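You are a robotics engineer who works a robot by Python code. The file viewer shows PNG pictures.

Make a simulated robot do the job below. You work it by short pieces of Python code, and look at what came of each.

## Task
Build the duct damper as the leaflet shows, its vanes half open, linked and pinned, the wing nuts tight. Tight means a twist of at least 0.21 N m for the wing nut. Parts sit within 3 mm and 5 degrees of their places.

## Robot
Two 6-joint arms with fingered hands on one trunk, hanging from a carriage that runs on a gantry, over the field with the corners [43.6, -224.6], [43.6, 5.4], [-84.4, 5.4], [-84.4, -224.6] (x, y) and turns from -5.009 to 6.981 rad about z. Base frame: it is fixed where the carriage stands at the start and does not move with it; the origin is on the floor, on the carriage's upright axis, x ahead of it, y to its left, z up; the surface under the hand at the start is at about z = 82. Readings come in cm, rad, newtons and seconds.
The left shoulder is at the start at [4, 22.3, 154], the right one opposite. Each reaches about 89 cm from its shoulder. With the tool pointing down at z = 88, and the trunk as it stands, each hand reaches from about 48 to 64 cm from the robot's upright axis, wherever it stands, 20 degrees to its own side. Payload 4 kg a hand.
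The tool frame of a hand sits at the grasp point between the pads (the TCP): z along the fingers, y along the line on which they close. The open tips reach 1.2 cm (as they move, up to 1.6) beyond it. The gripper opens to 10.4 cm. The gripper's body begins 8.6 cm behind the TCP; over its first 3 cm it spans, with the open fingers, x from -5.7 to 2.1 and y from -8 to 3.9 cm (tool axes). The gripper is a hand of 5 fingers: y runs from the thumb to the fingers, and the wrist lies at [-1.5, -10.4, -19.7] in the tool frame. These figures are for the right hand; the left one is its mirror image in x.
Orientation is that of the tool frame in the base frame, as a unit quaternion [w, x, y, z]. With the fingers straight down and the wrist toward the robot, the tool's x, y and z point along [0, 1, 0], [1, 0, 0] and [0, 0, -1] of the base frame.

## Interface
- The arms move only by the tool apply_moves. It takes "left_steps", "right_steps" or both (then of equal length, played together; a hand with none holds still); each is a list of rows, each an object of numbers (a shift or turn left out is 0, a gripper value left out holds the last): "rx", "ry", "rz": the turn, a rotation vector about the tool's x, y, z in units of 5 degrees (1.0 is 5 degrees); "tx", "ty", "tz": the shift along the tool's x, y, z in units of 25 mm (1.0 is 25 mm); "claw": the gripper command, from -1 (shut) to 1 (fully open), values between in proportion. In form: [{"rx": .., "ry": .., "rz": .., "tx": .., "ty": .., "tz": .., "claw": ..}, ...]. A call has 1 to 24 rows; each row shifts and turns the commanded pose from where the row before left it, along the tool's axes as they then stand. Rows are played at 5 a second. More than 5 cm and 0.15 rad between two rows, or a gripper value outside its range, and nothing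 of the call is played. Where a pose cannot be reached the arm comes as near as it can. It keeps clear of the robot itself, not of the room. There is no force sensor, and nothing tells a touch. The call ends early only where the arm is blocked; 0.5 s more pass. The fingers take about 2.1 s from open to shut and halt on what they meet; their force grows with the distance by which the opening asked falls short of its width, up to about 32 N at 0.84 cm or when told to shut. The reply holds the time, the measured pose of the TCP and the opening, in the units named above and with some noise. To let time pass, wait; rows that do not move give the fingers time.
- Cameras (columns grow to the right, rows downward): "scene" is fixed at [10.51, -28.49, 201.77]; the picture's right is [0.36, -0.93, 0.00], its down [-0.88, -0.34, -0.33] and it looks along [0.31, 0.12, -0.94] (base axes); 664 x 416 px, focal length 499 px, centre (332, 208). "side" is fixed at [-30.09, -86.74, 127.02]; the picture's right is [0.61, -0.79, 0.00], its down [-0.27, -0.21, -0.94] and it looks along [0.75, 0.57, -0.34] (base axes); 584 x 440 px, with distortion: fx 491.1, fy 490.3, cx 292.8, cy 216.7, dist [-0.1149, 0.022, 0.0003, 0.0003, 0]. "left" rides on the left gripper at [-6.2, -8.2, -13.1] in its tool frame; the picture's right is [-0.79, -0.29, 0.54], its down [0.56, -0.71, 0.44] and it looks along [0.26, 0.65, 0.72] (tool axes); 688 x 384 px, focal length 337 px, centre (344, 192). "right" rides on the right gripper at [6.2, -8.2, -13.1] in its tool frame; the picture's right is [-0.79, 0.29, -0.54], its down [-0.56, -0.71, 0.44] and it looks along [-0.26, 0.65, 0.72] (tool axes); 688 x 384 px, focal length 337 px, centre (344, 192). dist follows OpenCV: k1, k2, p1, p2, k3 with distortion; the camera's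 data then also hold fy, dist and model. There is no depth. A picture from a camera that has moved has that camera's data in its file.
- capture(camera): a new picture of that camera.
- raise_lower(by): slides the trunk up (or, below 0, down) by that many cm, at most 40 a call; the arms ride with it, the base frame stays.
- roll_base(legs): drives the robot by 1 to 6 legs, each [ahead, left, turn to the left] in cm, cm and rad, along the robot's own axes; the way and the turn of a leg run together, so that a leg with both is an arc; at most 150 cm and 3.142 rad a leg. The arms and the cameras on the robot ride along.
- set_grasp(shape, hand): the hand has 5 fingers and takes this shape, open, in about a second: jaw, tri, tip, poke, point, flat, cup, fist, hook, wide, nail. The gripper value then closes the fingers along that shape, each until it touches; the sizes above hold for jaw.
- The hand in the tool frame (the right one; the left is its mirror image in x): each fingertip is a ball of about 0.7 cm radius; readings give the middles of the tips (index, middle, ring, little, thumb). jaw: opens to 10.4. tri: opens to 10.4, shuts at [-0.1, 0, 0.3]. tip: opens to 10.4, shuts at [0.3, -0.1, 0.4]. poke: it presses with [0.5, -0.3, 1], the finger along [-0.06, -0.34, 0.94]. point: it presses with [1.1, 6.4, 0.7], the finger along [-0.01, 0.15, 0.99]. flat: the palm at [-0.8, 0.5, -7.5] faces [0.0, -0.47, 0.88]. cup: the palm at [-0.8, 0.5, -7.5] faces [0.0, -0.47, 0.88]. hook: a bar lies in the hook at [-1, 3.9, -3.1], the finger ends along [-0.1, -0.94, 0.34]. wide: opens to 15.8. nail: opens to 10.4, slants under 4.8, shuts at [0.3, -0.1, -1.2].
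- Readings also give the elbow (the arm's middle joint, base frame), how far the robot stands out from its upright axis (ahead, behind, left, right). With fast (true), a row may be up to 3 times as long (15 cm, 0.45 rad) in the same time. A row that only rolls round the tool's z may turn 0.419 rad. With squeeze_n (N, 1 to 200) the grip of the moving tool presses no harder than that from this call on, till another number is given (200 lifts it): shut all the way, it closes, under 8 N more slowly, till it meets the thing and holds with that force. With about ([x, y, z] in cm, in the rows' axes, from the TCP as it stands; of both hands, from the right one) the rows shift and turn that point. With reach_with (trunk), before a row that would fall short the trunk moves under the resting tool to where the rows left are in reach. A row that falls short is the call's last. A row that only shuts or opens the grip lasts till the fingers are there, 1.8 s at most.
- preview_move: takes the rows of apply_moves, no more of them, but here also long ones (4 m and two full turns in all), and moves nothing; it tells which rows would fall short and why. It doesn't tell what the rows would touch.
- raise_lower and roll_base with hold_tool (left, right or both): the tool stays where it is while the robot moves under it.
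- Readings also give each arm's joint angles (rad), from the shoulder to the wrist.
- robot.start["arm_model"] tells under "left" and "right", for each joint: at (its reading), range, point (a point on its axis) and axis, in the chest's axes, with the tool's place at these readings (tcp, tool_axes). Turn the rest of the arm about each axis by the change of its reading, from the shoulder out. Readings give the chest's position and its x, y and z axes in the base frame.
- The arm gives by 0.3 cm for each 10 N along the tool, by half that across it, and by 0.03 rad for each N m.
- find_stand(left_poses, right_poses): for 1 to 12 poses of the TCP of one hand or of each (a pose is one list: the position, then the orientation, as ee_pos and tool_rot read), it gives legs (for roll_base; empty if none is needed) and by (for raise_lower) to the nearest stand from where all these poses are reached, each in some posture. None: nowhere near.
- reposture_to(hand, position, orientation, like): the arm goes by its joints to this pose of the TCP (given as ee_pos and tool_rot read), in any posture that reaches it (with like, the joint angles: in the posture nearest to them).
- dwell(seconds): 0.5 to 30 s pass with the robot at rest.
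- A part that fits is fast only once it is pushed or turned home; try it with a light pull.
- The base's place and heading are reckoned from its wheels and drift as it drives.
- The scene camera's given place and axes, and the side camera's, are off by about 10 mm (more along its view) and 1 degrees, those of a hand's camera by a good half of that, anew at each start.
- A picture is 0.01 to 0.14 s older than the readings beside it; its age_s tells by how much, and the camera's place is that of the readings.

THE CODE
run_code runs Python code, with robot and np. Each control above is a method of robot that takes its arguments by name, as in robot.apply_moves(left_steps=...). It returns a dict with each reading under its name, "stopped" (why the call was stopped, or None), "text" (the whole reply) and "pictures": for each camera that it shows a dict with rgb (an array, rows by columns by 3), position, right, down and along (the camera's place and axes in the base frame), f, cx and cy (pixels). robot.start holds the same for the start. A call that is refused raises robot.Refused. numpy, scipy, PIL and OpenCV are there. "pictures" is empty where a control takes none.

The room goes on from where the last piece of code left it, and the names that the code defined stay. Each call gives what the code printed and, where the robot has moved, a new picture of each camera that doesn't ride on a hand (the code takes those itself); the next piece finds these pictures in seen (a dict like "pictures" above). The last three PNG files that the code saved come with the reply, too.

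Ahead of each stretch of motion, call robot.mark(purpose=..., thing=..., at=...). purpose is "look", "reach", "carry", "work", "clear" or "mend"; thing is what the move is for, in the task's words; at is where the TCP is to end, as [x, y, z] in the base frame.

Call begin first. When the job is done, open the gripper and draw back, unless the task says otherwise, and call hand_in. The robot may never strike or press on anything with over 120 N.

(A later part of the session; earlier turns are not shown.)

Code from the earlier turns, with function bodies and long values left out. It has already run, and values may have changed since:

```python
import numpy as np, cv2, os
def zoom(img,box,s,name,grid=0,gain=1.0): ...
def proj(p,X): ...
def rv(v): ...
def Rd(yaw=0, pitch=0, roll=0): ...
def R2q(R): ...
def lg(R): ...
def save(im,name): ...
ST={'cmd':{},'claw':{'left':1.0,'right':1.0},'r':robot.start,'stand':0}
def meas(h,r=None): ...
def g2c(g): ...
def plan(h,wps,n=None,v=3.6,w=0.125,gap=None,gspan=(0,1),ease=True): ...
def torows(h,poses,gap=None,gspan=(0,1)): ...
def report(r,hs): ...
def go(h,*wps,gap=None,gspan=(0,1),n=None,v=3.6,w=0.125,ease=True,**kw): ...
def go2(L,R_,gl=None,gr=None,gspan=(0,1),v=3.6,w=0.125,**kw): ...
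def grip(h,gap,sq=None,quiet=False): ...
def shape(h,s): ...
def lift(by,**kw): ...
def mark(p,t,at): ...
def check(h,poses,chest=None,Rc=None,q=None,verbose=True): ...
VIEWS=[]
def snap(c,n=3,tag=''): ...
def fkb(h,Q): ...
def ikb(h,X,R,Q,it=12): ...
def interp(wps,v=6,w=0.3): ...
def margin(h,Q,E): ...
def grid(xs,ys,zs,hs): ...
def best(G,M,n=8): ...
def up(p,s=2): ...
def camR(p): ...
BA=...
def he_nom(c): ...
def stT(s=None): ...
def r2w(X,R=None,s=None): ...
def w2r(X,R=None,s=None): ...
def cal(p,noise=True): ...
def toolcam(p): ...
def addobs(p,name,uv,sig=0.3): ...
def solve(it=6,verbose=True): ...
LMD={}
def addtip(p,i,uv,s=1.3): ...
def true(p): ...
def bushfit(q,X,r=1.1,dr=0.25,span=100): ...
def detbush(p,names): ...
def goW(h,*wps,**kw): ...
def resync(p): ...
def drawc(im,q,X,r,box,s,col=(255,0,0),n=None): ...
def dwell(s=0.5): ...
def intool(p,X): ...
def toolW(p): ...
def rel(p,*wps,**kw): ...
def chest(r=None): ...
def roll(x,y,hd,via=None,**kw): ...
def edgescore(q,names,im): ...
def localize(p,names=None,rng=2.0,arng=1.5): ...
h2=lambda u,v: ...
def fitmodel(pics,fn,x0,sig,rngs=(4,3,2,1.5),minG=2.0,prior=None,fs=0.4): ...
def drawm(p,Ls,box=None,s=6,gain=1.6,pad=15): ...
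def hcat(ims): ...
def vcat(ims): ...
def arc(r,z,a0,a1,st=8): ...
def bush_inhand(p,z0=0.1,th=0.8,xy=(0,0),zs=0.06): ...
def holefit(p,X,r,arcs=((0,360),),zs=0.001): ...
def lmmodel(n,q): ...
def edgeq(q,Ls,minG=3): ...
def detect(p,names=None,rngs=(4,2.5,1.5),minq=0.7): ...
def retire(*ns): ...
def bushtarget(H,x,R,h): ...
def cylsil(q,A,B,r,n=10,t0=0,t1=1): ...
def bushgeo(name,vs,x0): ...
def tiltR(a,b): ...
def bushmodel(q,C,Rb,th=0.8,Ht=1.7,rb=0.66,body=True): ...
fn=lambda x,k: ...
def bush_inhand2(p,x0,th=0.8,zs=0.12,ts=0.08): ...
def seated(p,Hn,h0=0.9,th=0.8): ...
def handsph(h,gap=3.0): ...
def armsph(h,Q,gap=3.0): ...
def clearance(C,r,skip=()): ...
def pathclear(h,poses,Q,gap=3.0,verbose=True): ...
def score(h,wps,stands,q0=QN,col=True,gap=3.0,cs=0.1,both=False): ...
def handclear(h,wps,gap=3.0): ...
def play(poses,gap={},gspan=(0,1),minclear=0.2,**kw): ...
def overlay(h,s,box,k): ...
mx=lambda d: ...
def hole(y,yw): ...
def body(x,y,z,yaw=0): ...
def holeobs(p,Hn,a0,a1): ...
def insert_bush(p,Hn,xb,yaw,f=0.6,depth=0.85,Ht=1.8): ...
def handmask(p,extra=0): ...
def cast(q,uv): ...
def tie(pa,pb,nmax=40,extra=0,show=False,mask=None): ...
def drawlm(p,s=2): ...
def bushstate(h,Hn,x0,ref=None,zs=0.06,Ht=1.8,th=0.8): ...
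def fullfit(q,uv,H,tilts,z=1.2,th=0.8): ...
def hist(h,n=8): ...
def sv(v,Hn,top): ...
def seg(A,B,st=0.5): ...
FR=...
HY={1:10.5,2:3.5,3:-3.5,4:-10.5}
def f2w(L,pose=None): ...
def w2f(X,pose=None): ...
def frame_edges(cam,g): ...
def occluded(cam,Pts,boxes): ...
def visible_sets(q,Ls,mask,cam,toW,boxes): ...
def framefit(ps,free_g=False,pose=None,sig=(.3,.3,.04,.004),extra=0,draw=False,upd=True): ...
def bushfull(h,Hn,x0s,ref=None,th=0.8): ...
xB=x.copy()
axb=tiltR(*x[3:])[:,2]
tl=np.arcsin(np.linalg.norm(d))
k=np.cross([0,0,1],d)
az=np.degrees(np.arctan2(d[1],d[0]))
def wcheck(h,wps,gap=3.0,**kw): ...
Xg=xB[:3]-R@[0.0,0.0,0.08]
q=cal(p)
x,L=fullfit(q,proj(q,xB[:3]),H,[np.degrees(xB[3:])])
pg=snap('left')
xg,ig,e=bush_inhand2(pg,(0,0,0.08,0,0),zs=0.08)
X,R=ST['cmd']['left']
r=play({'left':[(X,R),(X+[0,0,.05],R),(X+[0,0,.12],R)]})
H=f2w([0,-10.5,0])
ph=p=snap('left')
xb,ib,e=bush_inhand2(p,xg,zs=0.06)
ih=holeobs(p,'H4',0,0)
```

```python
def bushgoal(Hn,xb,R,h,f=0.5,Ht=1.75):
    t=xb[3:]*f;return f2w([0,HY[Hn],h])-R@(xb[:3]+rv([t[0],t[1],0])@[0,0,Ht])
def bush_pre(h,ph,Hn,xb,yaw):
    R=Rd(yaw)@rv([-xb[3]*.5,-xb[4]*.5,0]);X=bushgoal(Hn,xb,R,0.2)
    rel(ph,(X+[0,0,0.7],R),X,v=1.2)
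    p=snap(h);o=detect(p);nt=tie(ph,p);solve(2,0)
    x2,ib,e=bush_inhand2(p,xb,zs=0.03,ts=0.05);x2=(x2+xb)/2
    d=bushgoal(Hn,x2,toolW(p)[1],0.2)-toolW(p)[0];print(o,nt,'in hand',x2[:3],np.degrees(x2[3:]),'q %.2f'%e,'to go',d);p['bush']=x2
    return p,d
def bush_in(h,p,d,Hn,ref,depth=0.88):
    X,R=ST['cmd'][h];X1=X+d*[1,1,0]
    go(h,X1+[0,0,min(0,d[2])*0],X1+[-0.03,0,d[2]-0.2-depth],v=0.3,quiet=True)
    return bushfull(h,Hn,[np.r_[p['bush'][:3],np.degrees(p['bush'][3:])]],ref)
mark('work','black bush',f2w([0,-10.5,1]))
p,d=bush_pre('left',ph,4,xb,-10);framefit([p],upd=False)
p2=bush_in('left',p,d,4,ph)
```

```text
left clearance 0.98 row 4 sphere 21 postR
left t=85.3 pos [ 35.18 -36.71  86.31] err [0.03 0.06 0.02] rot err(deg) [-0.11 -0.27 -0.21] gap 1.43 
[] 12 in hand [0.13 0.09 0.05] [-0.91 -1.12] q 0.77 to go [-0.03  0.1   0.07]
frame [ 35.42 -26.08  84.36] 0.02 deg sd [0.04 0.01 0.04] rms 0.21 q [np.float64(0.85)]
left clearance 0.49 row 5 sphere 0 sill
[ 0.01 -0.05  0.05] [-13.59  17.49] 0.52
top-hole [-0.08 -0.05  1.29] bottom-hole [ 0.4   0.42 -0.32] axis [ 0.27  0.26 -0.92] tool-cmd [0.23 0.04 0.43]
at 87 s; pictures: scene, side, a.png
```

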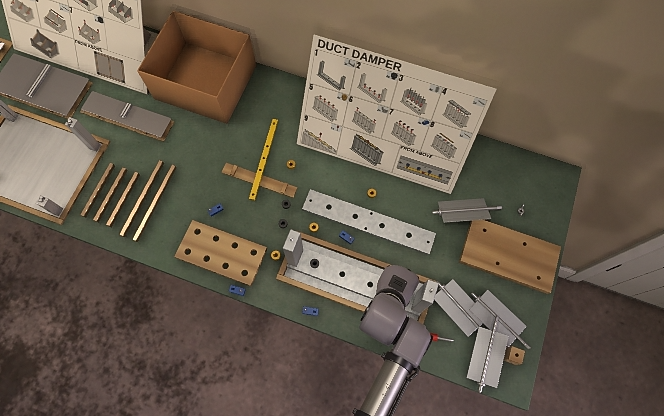

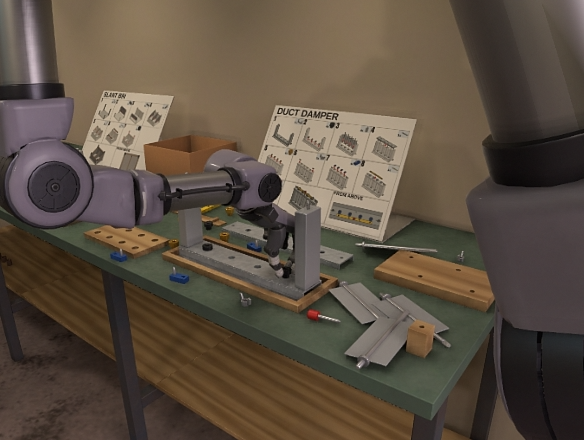

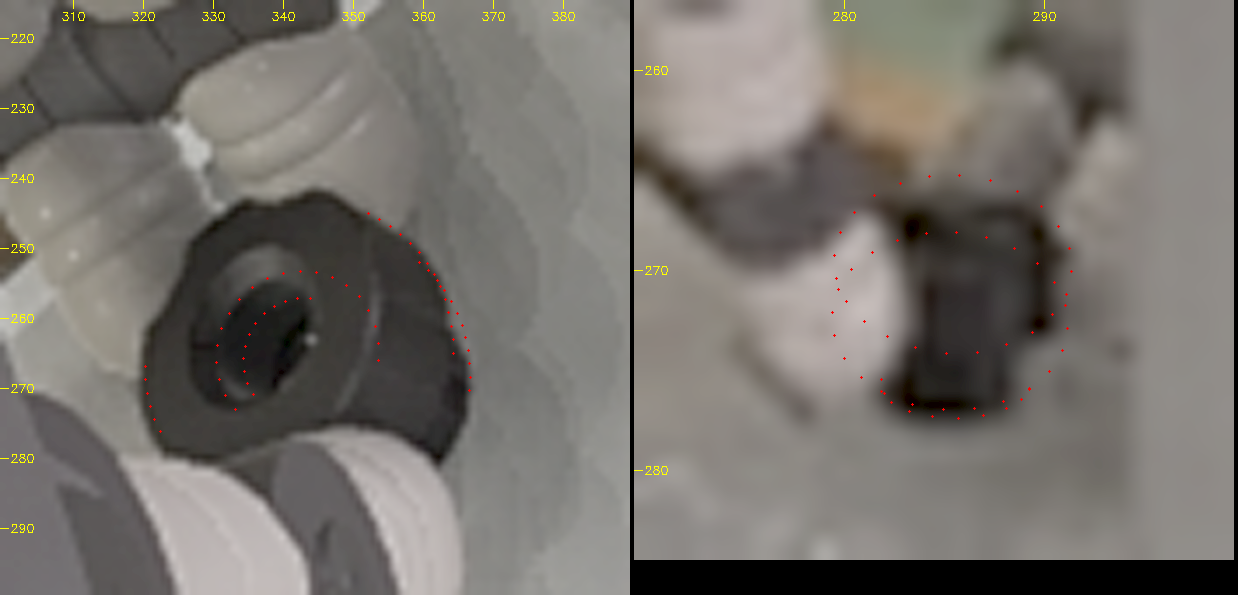

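```python
mark('mend','black bush',f2w([0,-10.5,1.8]))
X,R=ST['cmd']['left']
go('left',X+[0.03,0,0.85],n=3,squeeze_n=30)
p=bushfull('left',4,[(0.13,0.09,0.03,0,0),(0.25,0.15,0.03,4,-6),(0.3,0.2,0.0,8,-12)],ph)
```

```text
left clearance 0.78 row 0 sphere 0 sill
left t=87.9 pos [ 35.06 -36.64  86.15] err [-0.06  0.04  0.02] rot err(deg) [-0.11 -0.27 -0.05] gap 0.99 
[ 0.12  0.13 -0.04] [0.99 0.37] 0.8
[ 0.15  0.19 -0.02] [ 6.62 -2.72] 0.83
[ 0.14  0.19 -0.02] [ 7.03 -2.79] 0.8
top-hole [-0.02 -0.02  1.8 ] bottom-hole [-0.25 -0.05  0.07] axis [-0.13 -0.02 -0.99] tool-cmd [-0.   -0.02  0.02]
at 88 s; pictures: scene, side, a.png
```

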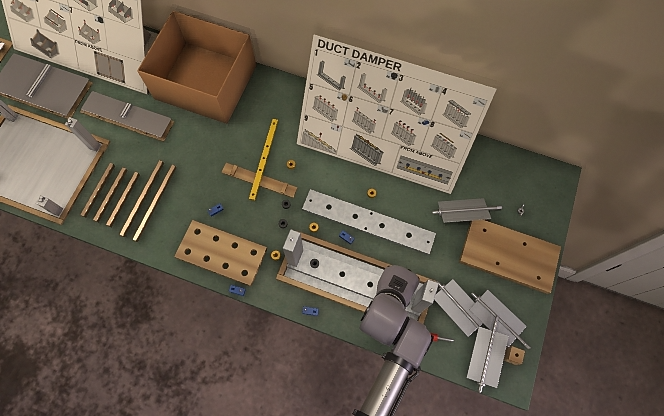

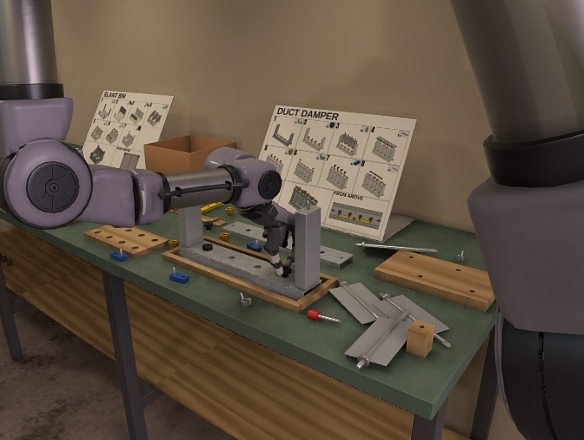

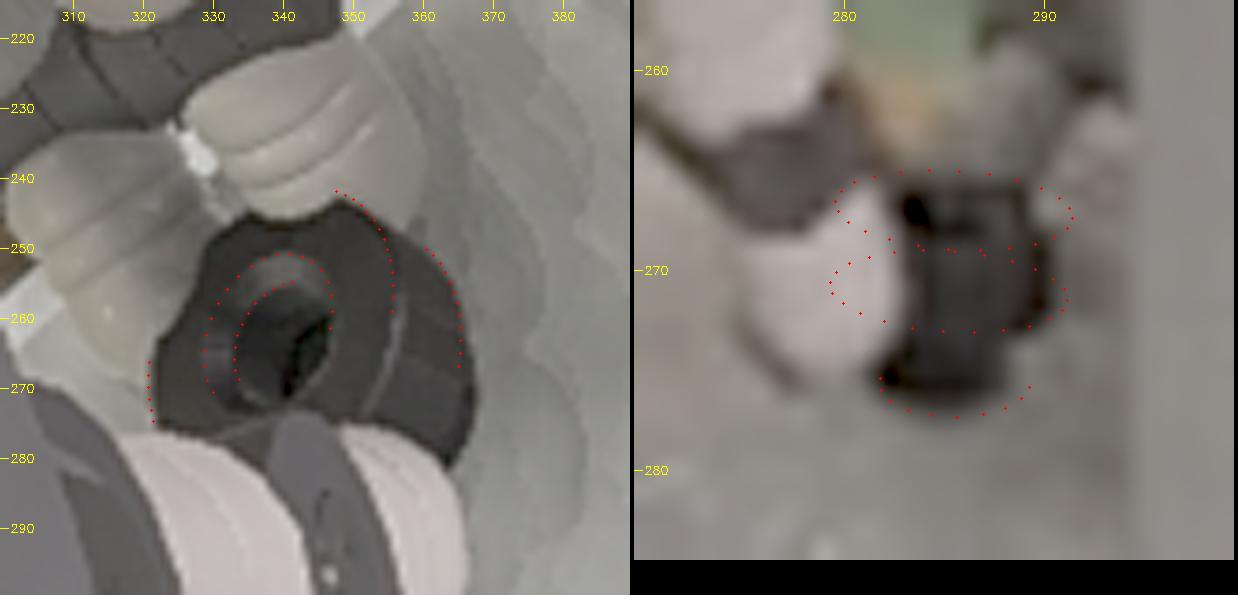

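```python
lib=r'''
def fingerspheres(p):
    t=p['tips'];m=1 if p['cam']=='right' else -1;S=[np.r_[t[0],0.72],np.r_[t[1],0.72]]
    a=t[4];b=np.array([0,-(abs(a[1])*0.9+1.0),-1.5]);c=np.array([0.1*m,-abs(a[1])*0.65-2.3,-4])
    for s in np.linspace(0,1,5): S.append(np.r_[a+(b-a)*s,0.8+0.2*s])
    for s in np.linspace(.25,1,4): S.append(np.r_[b+(c-b)*s,1.0+0.2*s])
    return np.array(S)
def sphocc(cam,Pts,S):
    D=Pts-cam;L=np.linalg.norm(D,axis=1);D=D/L[:,None];t=D@(S[:,:3]-cam).T;d2=((S[:,:3]-cam)**2).sum(1)-t**2
    hit=d2<S[:,3]**2;return (hit&(t-np.sqrt(np.clip(S[:,3]**2-d2,0,None))<L[:,None]+0.05)).any(1)
def bush_inhand2(p,x0,th=0.8,zs=0.12,ts=0.08):
    tc=toolcam(p);cam=tc['position'];a=np.degrees(np.arctan2(cam[1],cam[0]));x0=np.array(x0,float)
    T=lambda L,x:L@rv([x[3],x[4],0]).T+x[:3]
    base=[arc(1.085,0,a-180,a+176,4),arc(1.1,th-0.01,a-86,a+86,4),arc(0.58,0,a-180,a+170,8),arc(0.425,0.155,a+100,a+260,10)]+[seg([1.1*np.cos(b),1.1*np.sin(b),.15],[1.1*np.cos(b),1.1*np.sin(b),th-.15],.1) for b in np.radians([a-84,a+84])]
    S=fingerspheres(p);x=x0
    for it in range(2):
        parts=[]
        for L in base:
            ok=~sphocc(cam,T(L,x),S);idx=np.where(ok)[0]
            for run in np.split(idx,np.where(np.diff(idx)>1)[0]+1):
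                if len(run)>2: parts.append(L[run])
        fn=lambda x,k:[T(L,x) for L in parts]
        x,sd,e=fitmodel([tc],fn,x,[0.3,0.3,zs,ts,ts],minG=0.8,prior=x0,rngs=(3,2,1.5) if it==0 else (1.5,1.5))
    p['sd']=sd
    return x,drawm(tc,fn(x,0),(300,215,390,300),7,1.8),edgeq(tc,fn(x,0),2)
'''
open('lib13.py','w').write(lib); exec(lib)
LV=[v for v in VIEWS if v['cam']=='left'];ims=[]
for v,x0s in [(ph,[(.13,.09,.05,0,0)]),(LV[-3],[(.13,.09,.05,0,0)]),(p,[(.12,.13,0,0,0),(.15,.19,0,7,-3)]),(VIEWS[47],[(-.12,.05,-.03,0,0)]),(VIEWS[50],[(-.19,.06,-.03,0,0)]),(VIEWS[52],[(-.19,.1,-.03,0,0)])]:
    for x0 in x0s:
        x,im,e=bush_inhand2(v,np.r_[x0[:3],np.radians(x0[3:])],zs=0.15);Xw,Rw=toolW(v);top=Xw+Rw@x[:3]-f2w([0,-10.5,0]);ax=Rw@rv([x[3],x[4],0])@[0,0,1]
        print(v['id'],x[:3],np.degrees(x[3:]),'q %.2f'%e,'sd',v['sd'][:3],np.degrees(v['sd'][3:]),'top',top,'bottom',top+1.7*ax)
    ims.append(im)
save(hcat(ims[:3]),'a.png')
```

```text
62 [ 0.03 -0.03 -0.13] [ 1.38 -0.69] q 0.78 sd [0.03 0.04 0.07] [0.83 0.66] top [-2.07  0.27  4.  ] bottom [-2.11  0.27  2.3 ]
63 [ 0.05 -0.01 -0.1 ] [1.99 0.37] q 0.74 sd [0.03 0.04 0.07] [0.84 0.66] top [-0.09 -0.16  2.05] bottom [-0.16 -0.12  0.36]
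66 [ 0.09  0.1  -0.12] [ 6.65 -1.82] q 0.72 sd [0.03 0.05 0.07] [0.82 0.69] top [-0.11 -0.06  1.9 ] bottom [-0.34 -0.06  0.22]
66 [ 0.08  0.09 -0.13] [ 7.02 -1.76] q 0.75 sd [0.03 0.05 0.07] [0.81 0.69] top [-0.13 -0.07  1.92] bottom [-0.36 -0.06  0.24]
47 [-0.13  0.06 -0.02] [ 2.95 -1.52] q 0.72 sd [0.03 0.05 0.08] [0.9  0.68] top [-1.4   0.3   4.06] bottom [-1.48  0.27  2.36]
50 [-0.21  0.03 -0.11] [4.71 0.05] q 0.73 sd [0.03 0.04 0.07] [0.85 0.7 ] top [ 0.04 -0.01  1.65] bottom [-0.08  0.07 -0.05]
52 [-0.23  0.04 -0.14] [4.08 1.57] q 0.80 sd [0.03 0.04 0.07] [0.8  0.66] top [-0.05 -0.09  1.25] bottom [-0.13  0.02 -0.44]
at 88 s; pictures: a.png
```

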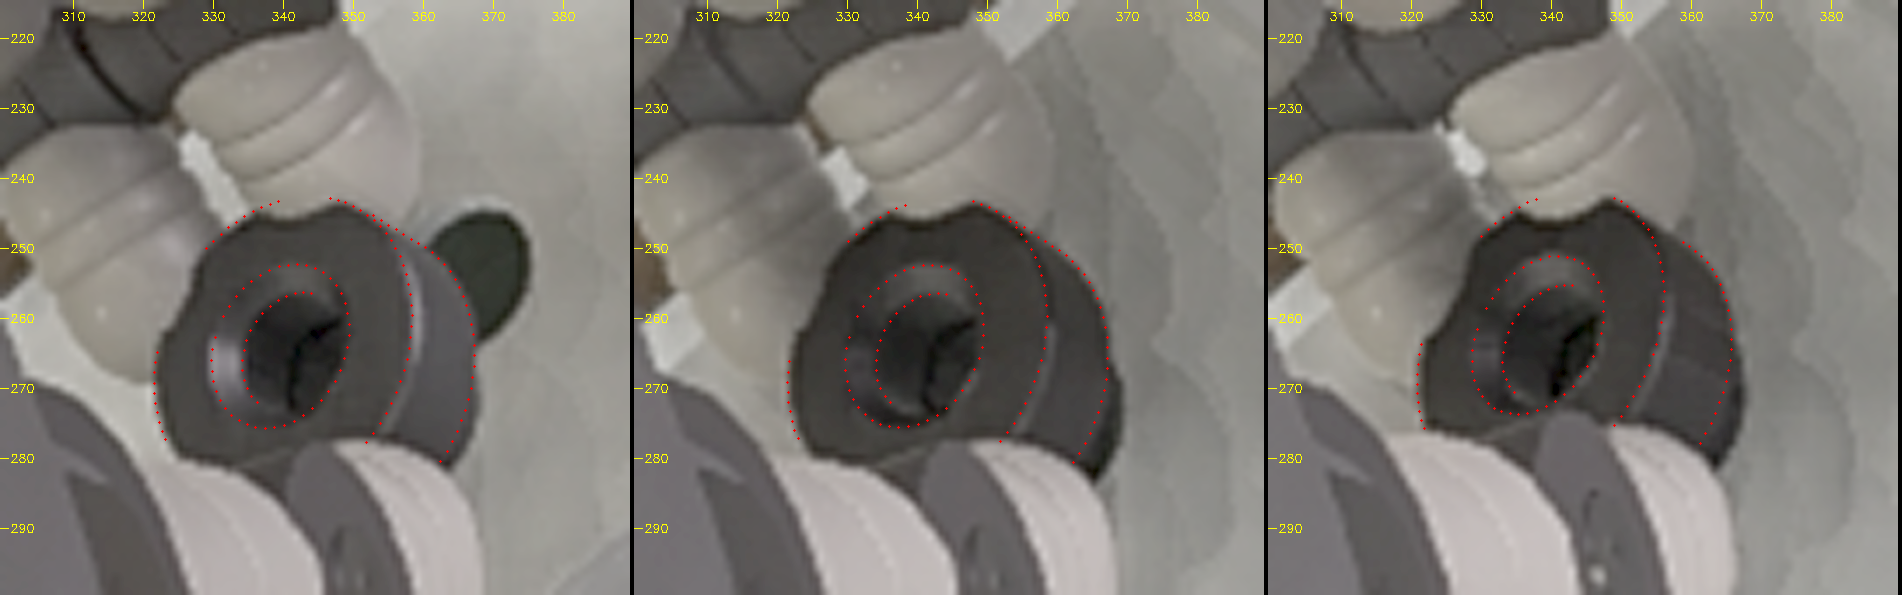

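```python
xb,_,_=bush_inhand2(p,(.09,.1,-.12,np.radians(6.8),np.radians(-1.8)),zs=0.1)
def rel_poses(p,wps):
    Xw,Rw=toolW(p);Xc,Rc=p['cmd'];A,_=stT(p['stand']);dR=(A.T@Rw)@Rc.T
    return [(Xc+A.T@(np.array(X,float)-Xw),dR.T@A.T@R) for X,R in wps]
def circling(X,R,z0,z1,r=0.13,turns=2,n=6,ph0=0):
    N=turns*n;out=[]
    for i in range(N):
        a=ph0+2*np.pi*i/n;rr=r*min(1,0.5+i/n*0.6);out.append((X+[rr*np.cos(a),rr*np.sin(a),z0+(z1-z0)*(i+1)/N],R))
    return out
tb=xb[3:]-np.radians([1.5,0]);R=Rd(-10)@rv([-tb[0],-tb[1],0]);H=f2w([0,-10.5,0])
X=H+[-0.07,-0.03,0]-R@(xb[:3]+rv([tb[0],tb[1],0])@[0,0,1.7])
mark('work','black bush',X-[0,0,.7])
Xw,Rw=toolW(p)
wps=[((Xw+X)/2+[0,0,.12],Rw@rv(lg(Rw.T@R)/2)),(X+[0,0,.15],R),(X+[0,0,0.0],R)]+circling(X,R,-0.08,-0.35)+[(X+[0,0,-0.45],R)]
play({'left':rel_poses(p,wps)})
p=bushfull('left',4,[np.r_[xb[:3],np.degrees(xb[3:])],np.r_[xb[:3],0,0]],ph)
```

```text
left clearance 0.60 row 15 sphere 8 sill
left t=91.2 pos [ 35.25 -36.52  85.61] err [0.04 0.11 0.19] rot err(deg) [-0.18 -0.44 -0.19] gap 1.02 
[ 0.02  0.02 -0.19] [ 6.07 -0.66] 0.82
[ 0.03  0.03 -0.18] [ 6.03 -0.6 ] 0.82
top-hole [-0.02 -0.07  1.35] bottom-hole [-0.02 -0.04 -0.4 ] axis [-0.    0.02 -1.  ] tool-cmd [ 0.1  -0.01  0.11]
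at 91 s; pictures: scene, side, a.png
```

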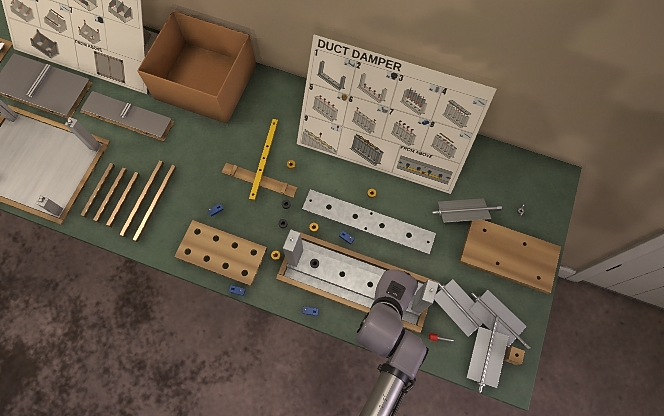

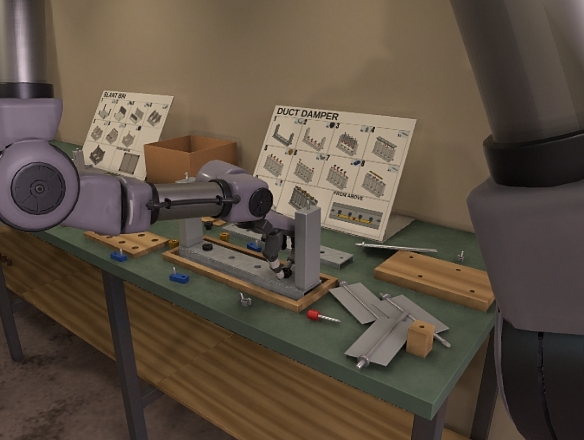

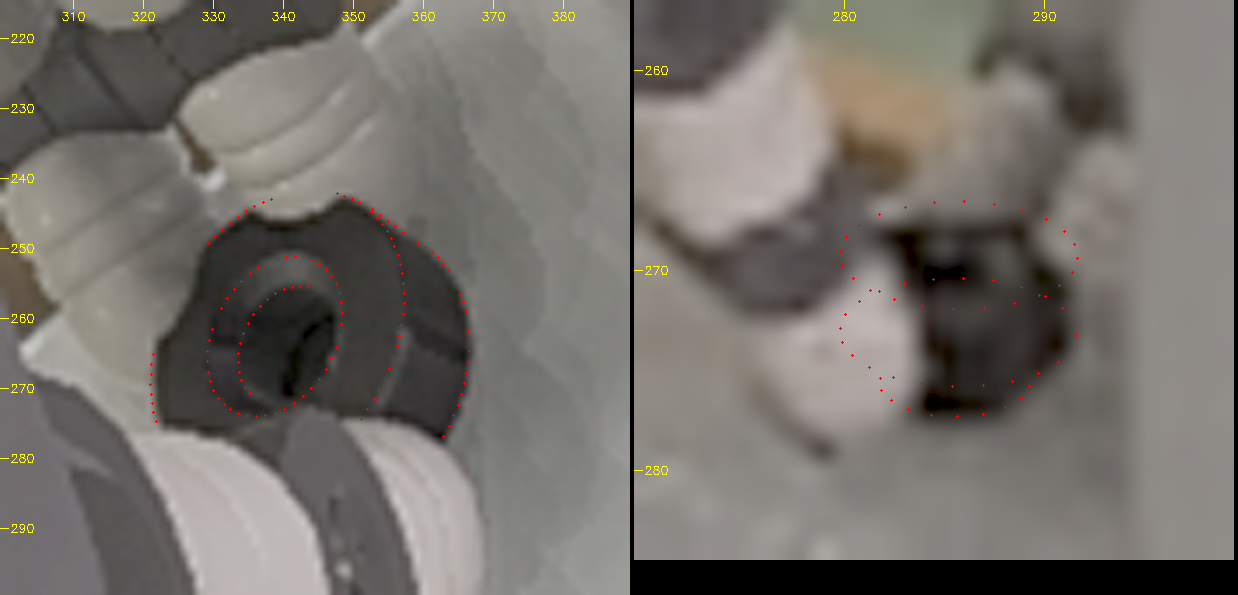

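```python
X,R=ST['cmd']['left']
play({'left':[(X+[0.08,0.03,0.03],R)]*3},squeeze_n=3)
p=bushfull('left',4,[np.r_[p['bush'][:3],np.degrees(p['bush'][3:])]],ph)
```

```text
left clearance 0.63 row 0 sphere 8 sill
left t=92.2 pos [ 35.31 -36.63  85.72] err [ 0.02 -0.03  0.27] rot err(deg) [-0.18 -0.44 -0.19] gap 1.31 
[ 0.04 -0.03 -0.14] [ 4.33 -2.41] 0.76
top-hole [ 0.   -0.02  1.39] bottom-hole [ 0.04 -0.04 -0.36] axis [ 0.02 -0.01 -1.  ] tool-cmd [ 0.08 -0.01  0.17]
at 92 s; pictures: scene, side, a.png
```

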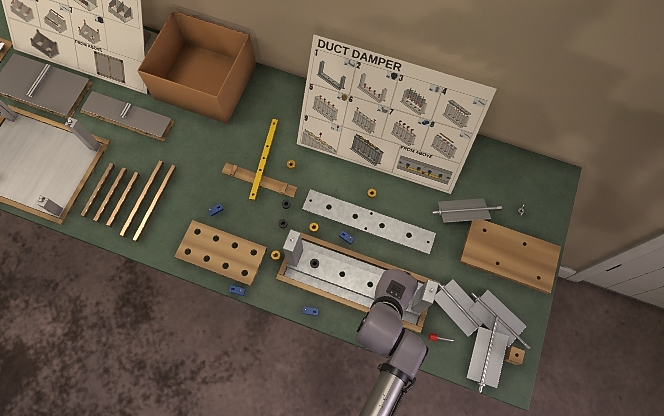

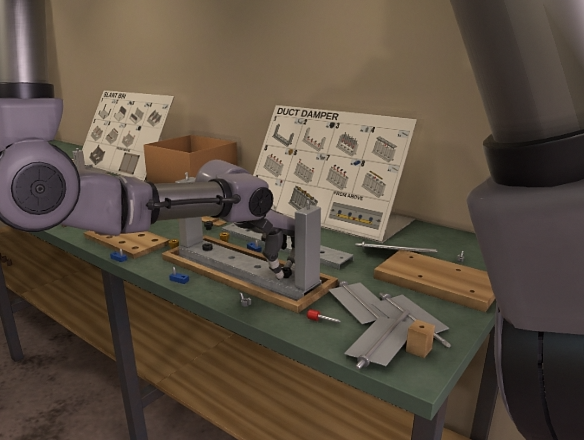

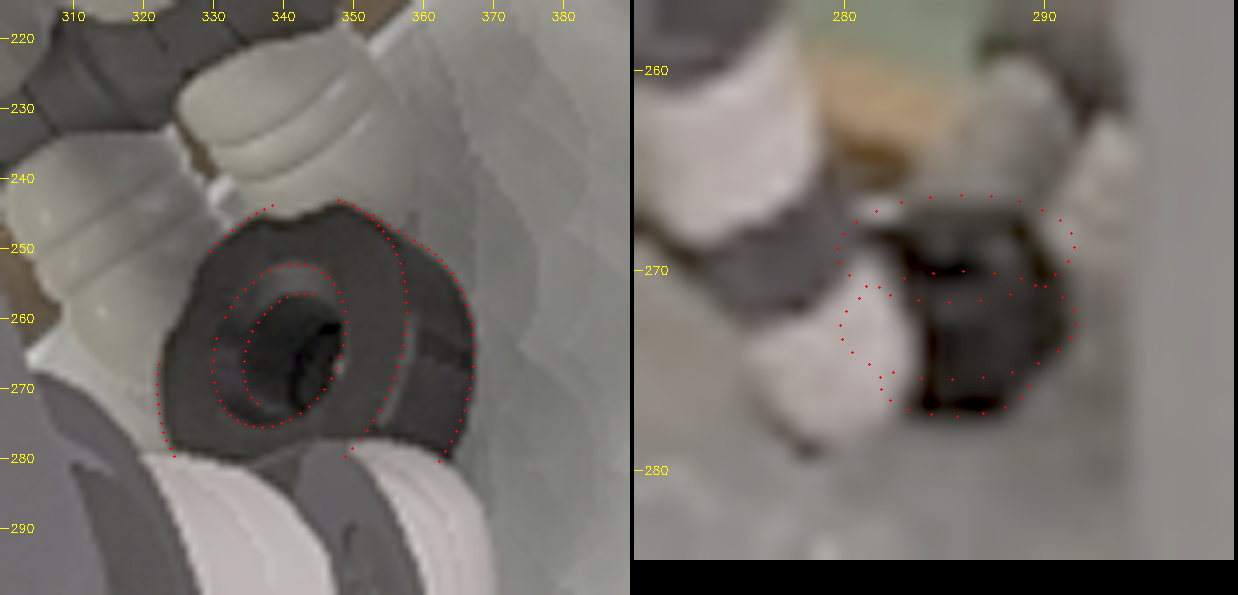

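```python
grip('left',2.15)
p=snap('left');tie(ph,p);solve(2,0);q=cal(p);H=f2w([0,-10.5,0])
s=snap('side');qs=cal(s);u,w=proj(qs,H).astype(int)
Ls=[arc(1.1,.8,0,350,10)+H,arc(.58,.8,0,350,20)+H]
save(hcat([drawm(q,Ls,(300,215,390,300),7,1.8),drawm(qs,Ls[:1],(u-15,w-18,u+15,w+10),20,1.8)]),'a.png')
```

```text
left t=93.3 pos [ 35.32 -36.63  85.7 ] err [ 0.03 -0.03  0.25] rot err(deg) [-0.18 -0.44 -0.19] gap 2.18 
tips [[-0.69, 1.8, 0.43], [0.97, 1.61, 0.36], [2.69, -0.41, -6.57], [4.31, -0.62, -7.11], [0.04, -2.01, 0.25]]
at 93 s; pictures: scene, side, a.png
```

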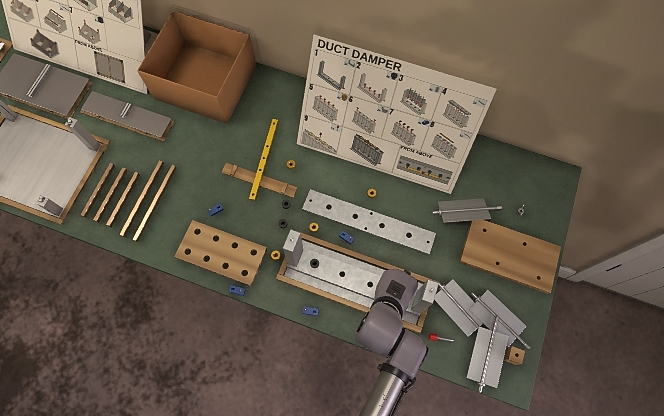

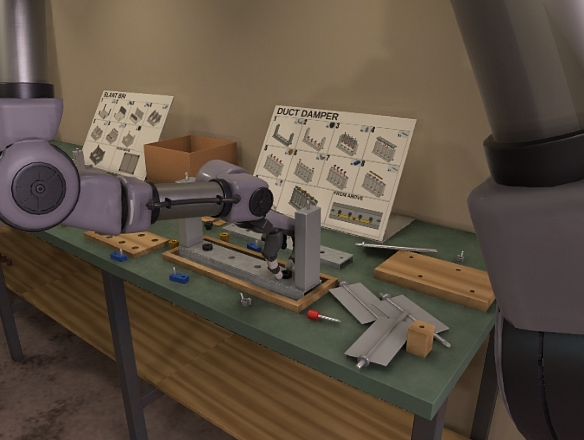

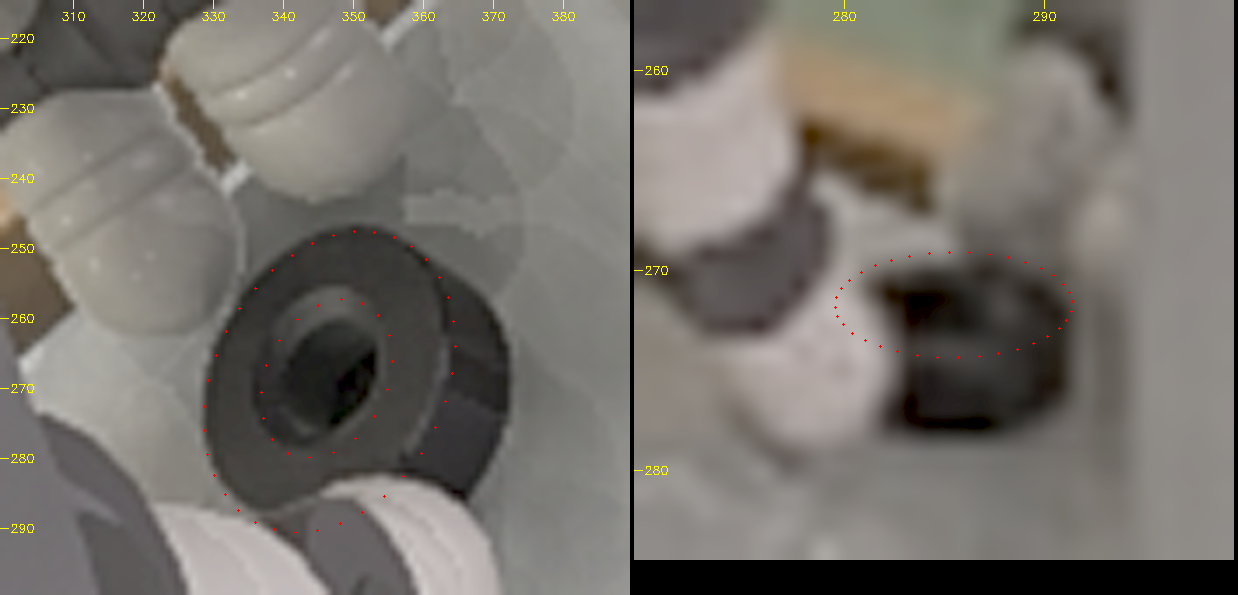

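```python
p1=p
mark('clear','black bush',H+[0,0,4])
X,R=ST['cmd']['left']
go('left',X+[0,0,0.3],(X+[-0.6,0.8,2.6],Rd(-10)),gap=3.2,gspan=(0,0.4),v=1.2)
p=snap('left');tie(ph,p);detect(p);solve(2,0)
def seatfit(ps,Hn,th=0.8,z0=0.85,zt=0):
    qs=[cal(v) for v in ps];H=f2w([0,HY[Hn],zt])
    fn=lambda x,k:bushmodel(qs[k],H+x[:3],tiltR(*x[3:]),th=th,body=False)
    x,sd,e=fitmodel(qs,fn,[0,0,z0,0,0],[.05,.05,.3,.1,.1],minG=1.0);print('top',x[:3],'tilt',np.degrees(x[3:]),'sd',sd[:3],np.degrees(sd[3:]))
    return hcat([drawm(q,fn(x,k),s=8,gain=2) for k,q in enumerate(qs)])
a=seatfit([p1,p],4);b=seatfit([VIEWS[39]],1);c=seatfit([VIEWS[42]],1);save(hcat([a,b,c]),'a.png')
```

```text
left t=94.6 pos [ 34.55 -35.86  88.  ] err [-0.14 -0.06 -0.05] rot err(deg) [-0.26 -0.22 -0.23] gap 3.15 
top [ 0.06 -0.01  0.81] tilt [0.33 1.33] sd [0.02 0.01 0.03] [0.64 0.57]
top [ 0.09 -0.02  0.87] tilt [0.94 2.98] sd [0.03 0.02 0.05] [0.88 0.91]
top [ 0.08 -0.03  0.75] tilt [1.02 1.1 ] sd [0.03 0.01 0.06] [1.01 0.88]
at 95 s; pictures: scene, side
```

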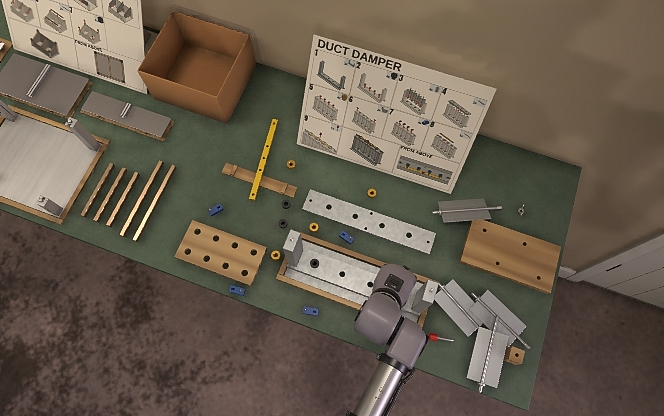

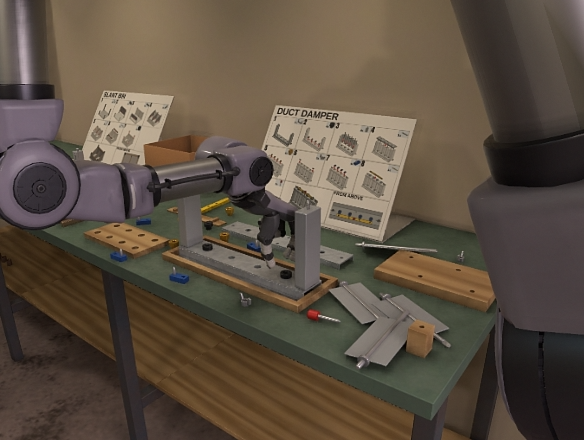

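```python
retire('H4');FR['holes']={2,3};BA['lm']['K4']=f2w([0.04,-10.5,.8]);LMD['K4']=(0.4,1,None);print(detect(p,['K4']))
def hover_bush(h,p,name,R,via,dz=2.3,gap=3.2):
    K=BA['lm'][name].copy();rel(p,*via,(K+[0,0,dz+4],R),K+[0,0,dz],gap=gap)
    p=snap(h);o=detect(p);solve(2,0);q=cal(p)
    c=bushfit(q,BA['lm'][name]);print(o,'bush off by',c[0]-BA['lm'][name],c[1:]);p['K']=c[0];return p
K=BA['lm']['k2'];mark('reach','black bush',K)
p=hover_bush('left',p,'k2',Rd(-22),[(np.array([36,-29,100]),Rd(-15)),np.array([41,-18,104]),np.array([46,-5,103])])
save(drawlm(p),'a.png')
```

```text
['K4']
left t=98.7 pos [47.31 -3.1  86.08] err [ 0.07 -0.    0.01] rot err(deg) [ 0.24 -0.54 -0.12] gap 3.15 
['k2', 'k3', 'b3'] bush off by [-0.01 -0.    0.  ] (np.float64(1.1067042986189286), 0.011554016585672344, 1.6723955869674683)
at 99 s; pictures: scene, side, a.png
```

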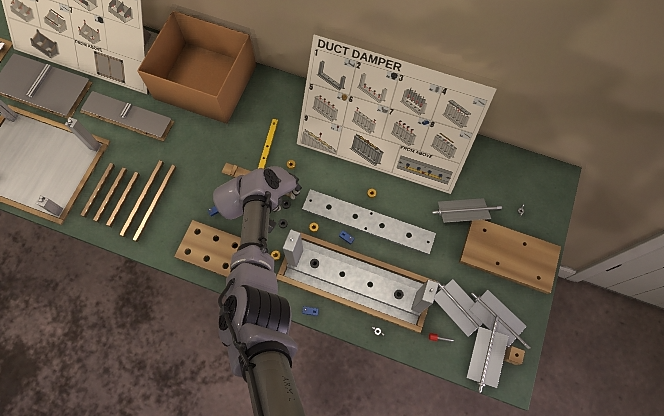

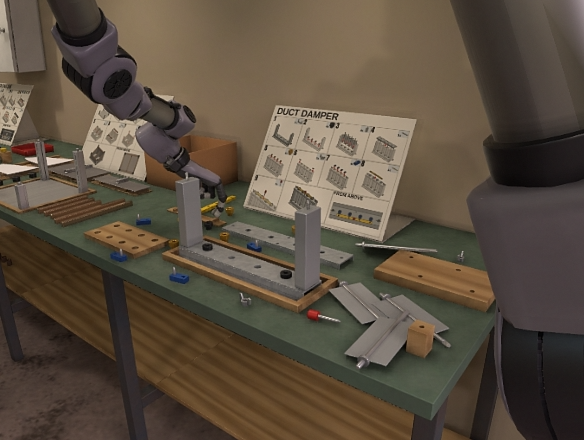

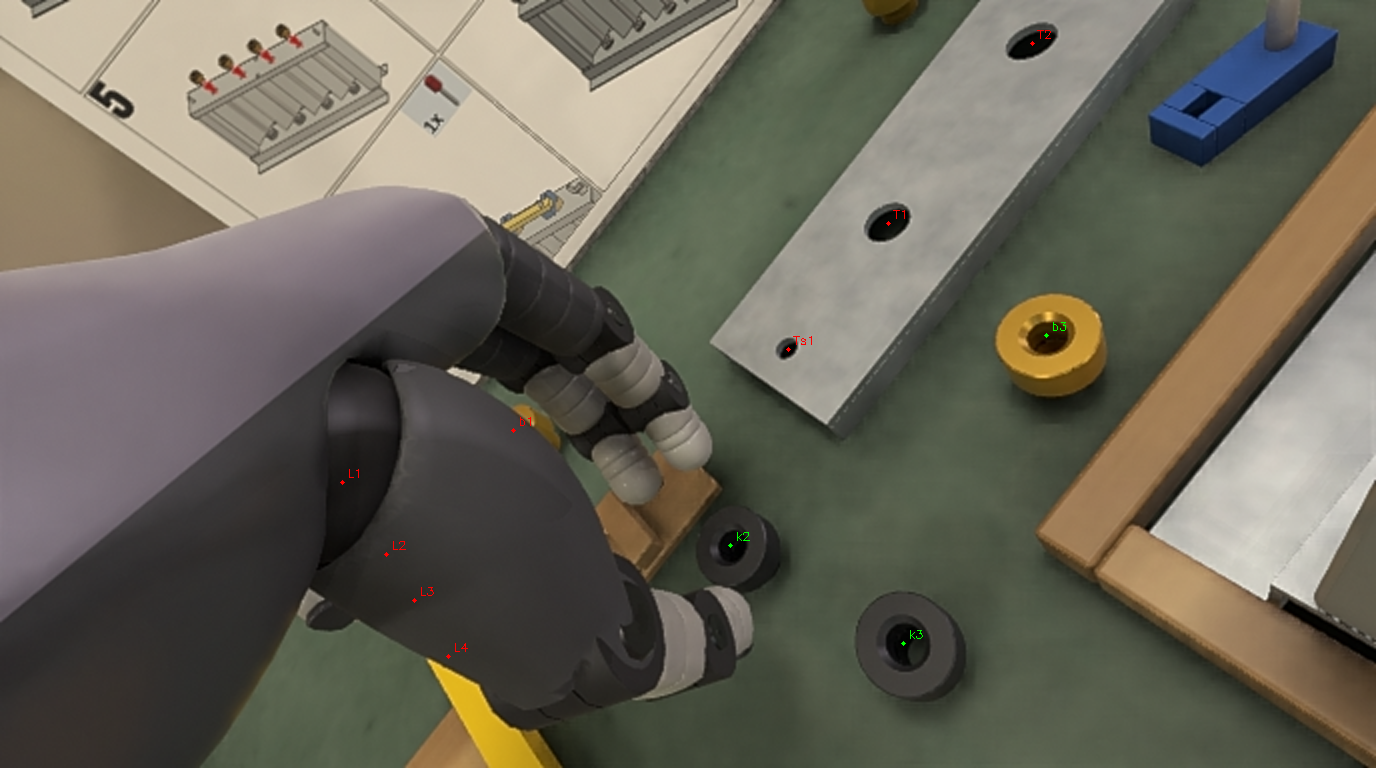

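```python
def take_bush(h,p,R,zt=0.1,sq=25,th=0.8):
    Xg=p['K']-R@[0.0,0.03,zt];rel(p,(Xg,R),v=1.2,quiet=True)
    X,Rc=ST['cmd'][h]
    r=grip(h,0,sq,quiet=True)
    if r[h+'_finger_gap']>1.55: r=play({h:[(X,Rc)]*2},quiet=True)
    g=snap(h);detect(g,[n for n in LMD if np.linalg.norm(BA['lm'][n]-p['K'])>1]);tie(p,g);solve(2,0);zk=intool(g,p['K'])
    x,im,e=bush_inhand2(g,np.r_[zk,0,0],zs=0.15,th=th);print('gap',r[h+'_finger_gap'],'stood at',zk,'fit',x[:3],np.degrees(x[3:]),'q %.2f'%e);g['bush']=x;g['zk']=zk
    return g,im
g,ia=take_bush('left',p,Rd(-22));retire('k2')
H=f2w([0,-3.5,0]);mark('carry','black bush',H+[0,0,1])
rel(g,toolW(g)[0]+[0,0,3],np.array([46,-4.5,103.5]),(np.array([40,-20,104]),Rd(-15)),np.array([35,-28,99]),(H+[-2.1,-0.4,3.9],Rd(-15)))
ph=p=snap('left');print(detect(p));solve(2,0)
xb,ib,e=bush_inhand2(p,g['bush'],zs=0.08);print(xb[:3],np.degrees(xb[3:]),e)
ih=holeobs(p,'H3',0,0);framefit([p],upd=False)
save(hcat([ia,ib,ih]),'a.png')
```

```text
left max err 2.29 margins [1.67 1.01 0.3  1.57 1.2  1.69] min|q5| 0.79 max dq 0.07 end [ 0.59  0.61  0.    0.33  1.29 -0.79 -1.31]
Traceback (most recent call last):
  File "code71", line 10, in <module>
    g,ia=take_bush('left',p,Rd(-22));retire('k2')
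         ~~~~~~~~~^^^^^^^^^^^^^^^^^^
  File "code71", line 3, in take_bush
    Xg=p['K']-R@[0.0,0.03,zt];rel(p,(Xg,R),v=1.2,quiet=True)
                              ~~~^^^^^^^^^^^^^^^^^^^^^^^^^^^
RuntimeError: not reachable by my model; nothing moved
at 99 s; pictures: none, as the robot has not moved
```

```python
print(ST['r']['left_joint angles'])
def take_bush(h,p,R,zt=0.1,sq=25,th=0.8,trunk=False):
    Xg=p['K']-R@[0.0,0.03,zt];d=Xg-toolW(p)[0];print('to go',d)
    if trunk:
        if np.linalg.norm(d[:2])>0.12: rel(p,Xg-[0,0,d[2]],quiet=True)
        lift(float(d[2]))
    else: rel(p,(Xg,R),v=1.2,quiet=True)
    X,Rc=ST['cmd'][h]
    r=grip(h,0,sq,quiet=True)
    if r[h+'_finger_gap']>1.55: r=play({h:[(X,Rc)]*2},quiet=True)
    g=snap(h);detect(g,[n for n in LMD if np.linalg.norm(BA['lm'][n]-p['K'])>1]);tie(p,g);solve(2,0);zk=intool(g,p['K'])
    x,im,e=bush_inhand2(g,np.r_[zk,0,0],zs=0.15,th=th);print('gap',r[h+'_finger_gap'],'stood at',zk,'fit',x[:3],np.degrees(x[3:]),'q %.2f'%e);g['bush']=x;g['zk']=zk
    return g,im
g,ia=take_bush('left',p,Rd(-22),trunk=True);retire('k2')
H=f2w([0,-3.5,0]);mark('carry','black bush',H+[0,0,1])
rel(g,toolW(g)[0]+[-0.5,0,3],np.array([45,-4.5,103.5]),(np.array([40,-20,104]),Rd(-15)),np.array([35,-28,99]),(H+[-2.1,-0.4,3.9],Rd(-15)))
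ph=p=snap('left');print(detect(p));solve(2,0)
xb,ib,e=bush_inhand2(p,g['bush'],zs=0.08);print(xb[:3],np.degrees(xb[3:]),e)
ih=holeobs(p,'H3',0,0);framefit([p],upd=False)
save(hcat([ia,ib,ih]),'a.png')
```

```text
[0.435, 0.646, 0.0, 0.607, 1.23, -0.801, -1.105]
to go [ 0.13 -0.11 -2.18]
left t=100.1 pos [47.5  -3.33 84.11] err [ 0.13 -0.12  0.22] rot err(deg) [ 0.33 -0.48  0.04] gap 3.15 
right t=100.1 pos [ 29.93 -96.99 107.78] err [0.05 0.07 0.1 ] rot err(deg) [-0.07 -0.32 -0.1 ] gap 3.26 
gap 1.32 stood at [-0.01 -0.04  0.24] fit [-0.06  0.19  0.21] [8.09 0.74] q 0.46
left t=105.7 pos [ 33.33 -29.85  88.2 ] err [0.07 0.04 0.09] rot err(deg) [ 0.1  -0.25 -0.19] gap 1.12 
['b3', 'K4']
[-0.14  0.25  0.19] [10.87 -0.61] 0.4166666666666667
Traceback (most recent call last):
  File "code72", line 20, in <module>
    ih=holeobs(p,'H3',0,0);framefit([p],upd=False)
  File "code47", line 10, in holeobs
    x,sd,e=fitmodel([q],fn,[0,0],[.4,.4],rngs=(3,2,1.5));print('hole seen off by',x,'sd',sd,'rms %.2f'%e,'q',edgeq(q,fn(x,0)))
           ~~~~~~~~^^^^^^^^^^^^^^^^^^^^^^^^^^^^^^^^^^^^^
ValueError: need at least one array to concatenate
at 106 s; pictures: scene, side
```

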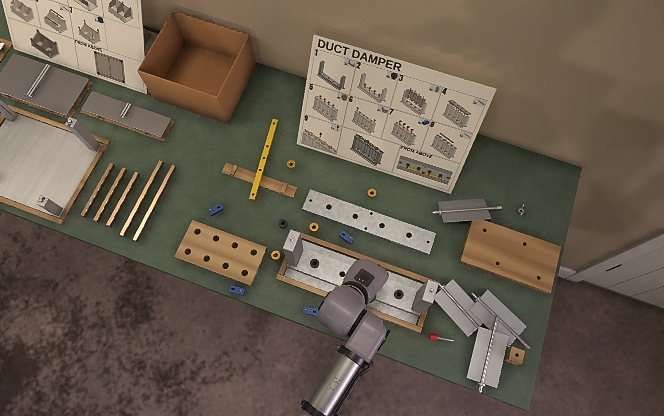

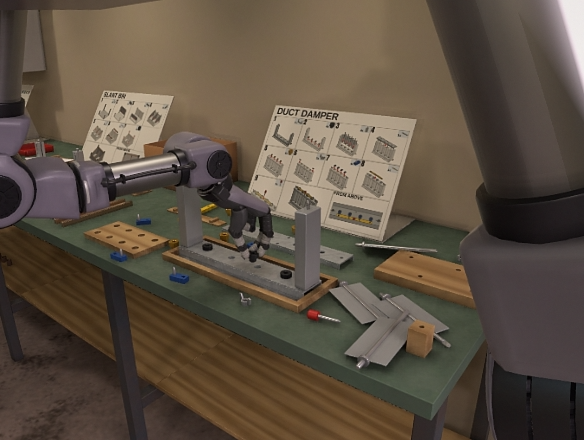

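```python
save(hcat([ia,ib]),'a.png');save(drawlm(p),'b.png');print(p['tips'],g['tips'])
s=snap('side',6);save(zoom(s['rgb'],(230,235,280,275),16,None,10,1.6),'c.png')
```

```text
[[-0.77  1.61  0.42]
 [ 1.01  0.76  0.25]
 [ 2.69 -0.46 -6.5 ]
 [ 4.29 -0.65 -7.11]
 [-0.01 -1.21  0.21]] [[-0.77  1.61  0.42]
 [ 1.    1.02  0.31]
 [ 2.64 -0.67 -6.02]
 [ 4.21 -0.93 -6.47]
 [ 0.05 -1.27  0.2 ]]
at 106 s; pictures: a.png, b.png, c.png
```

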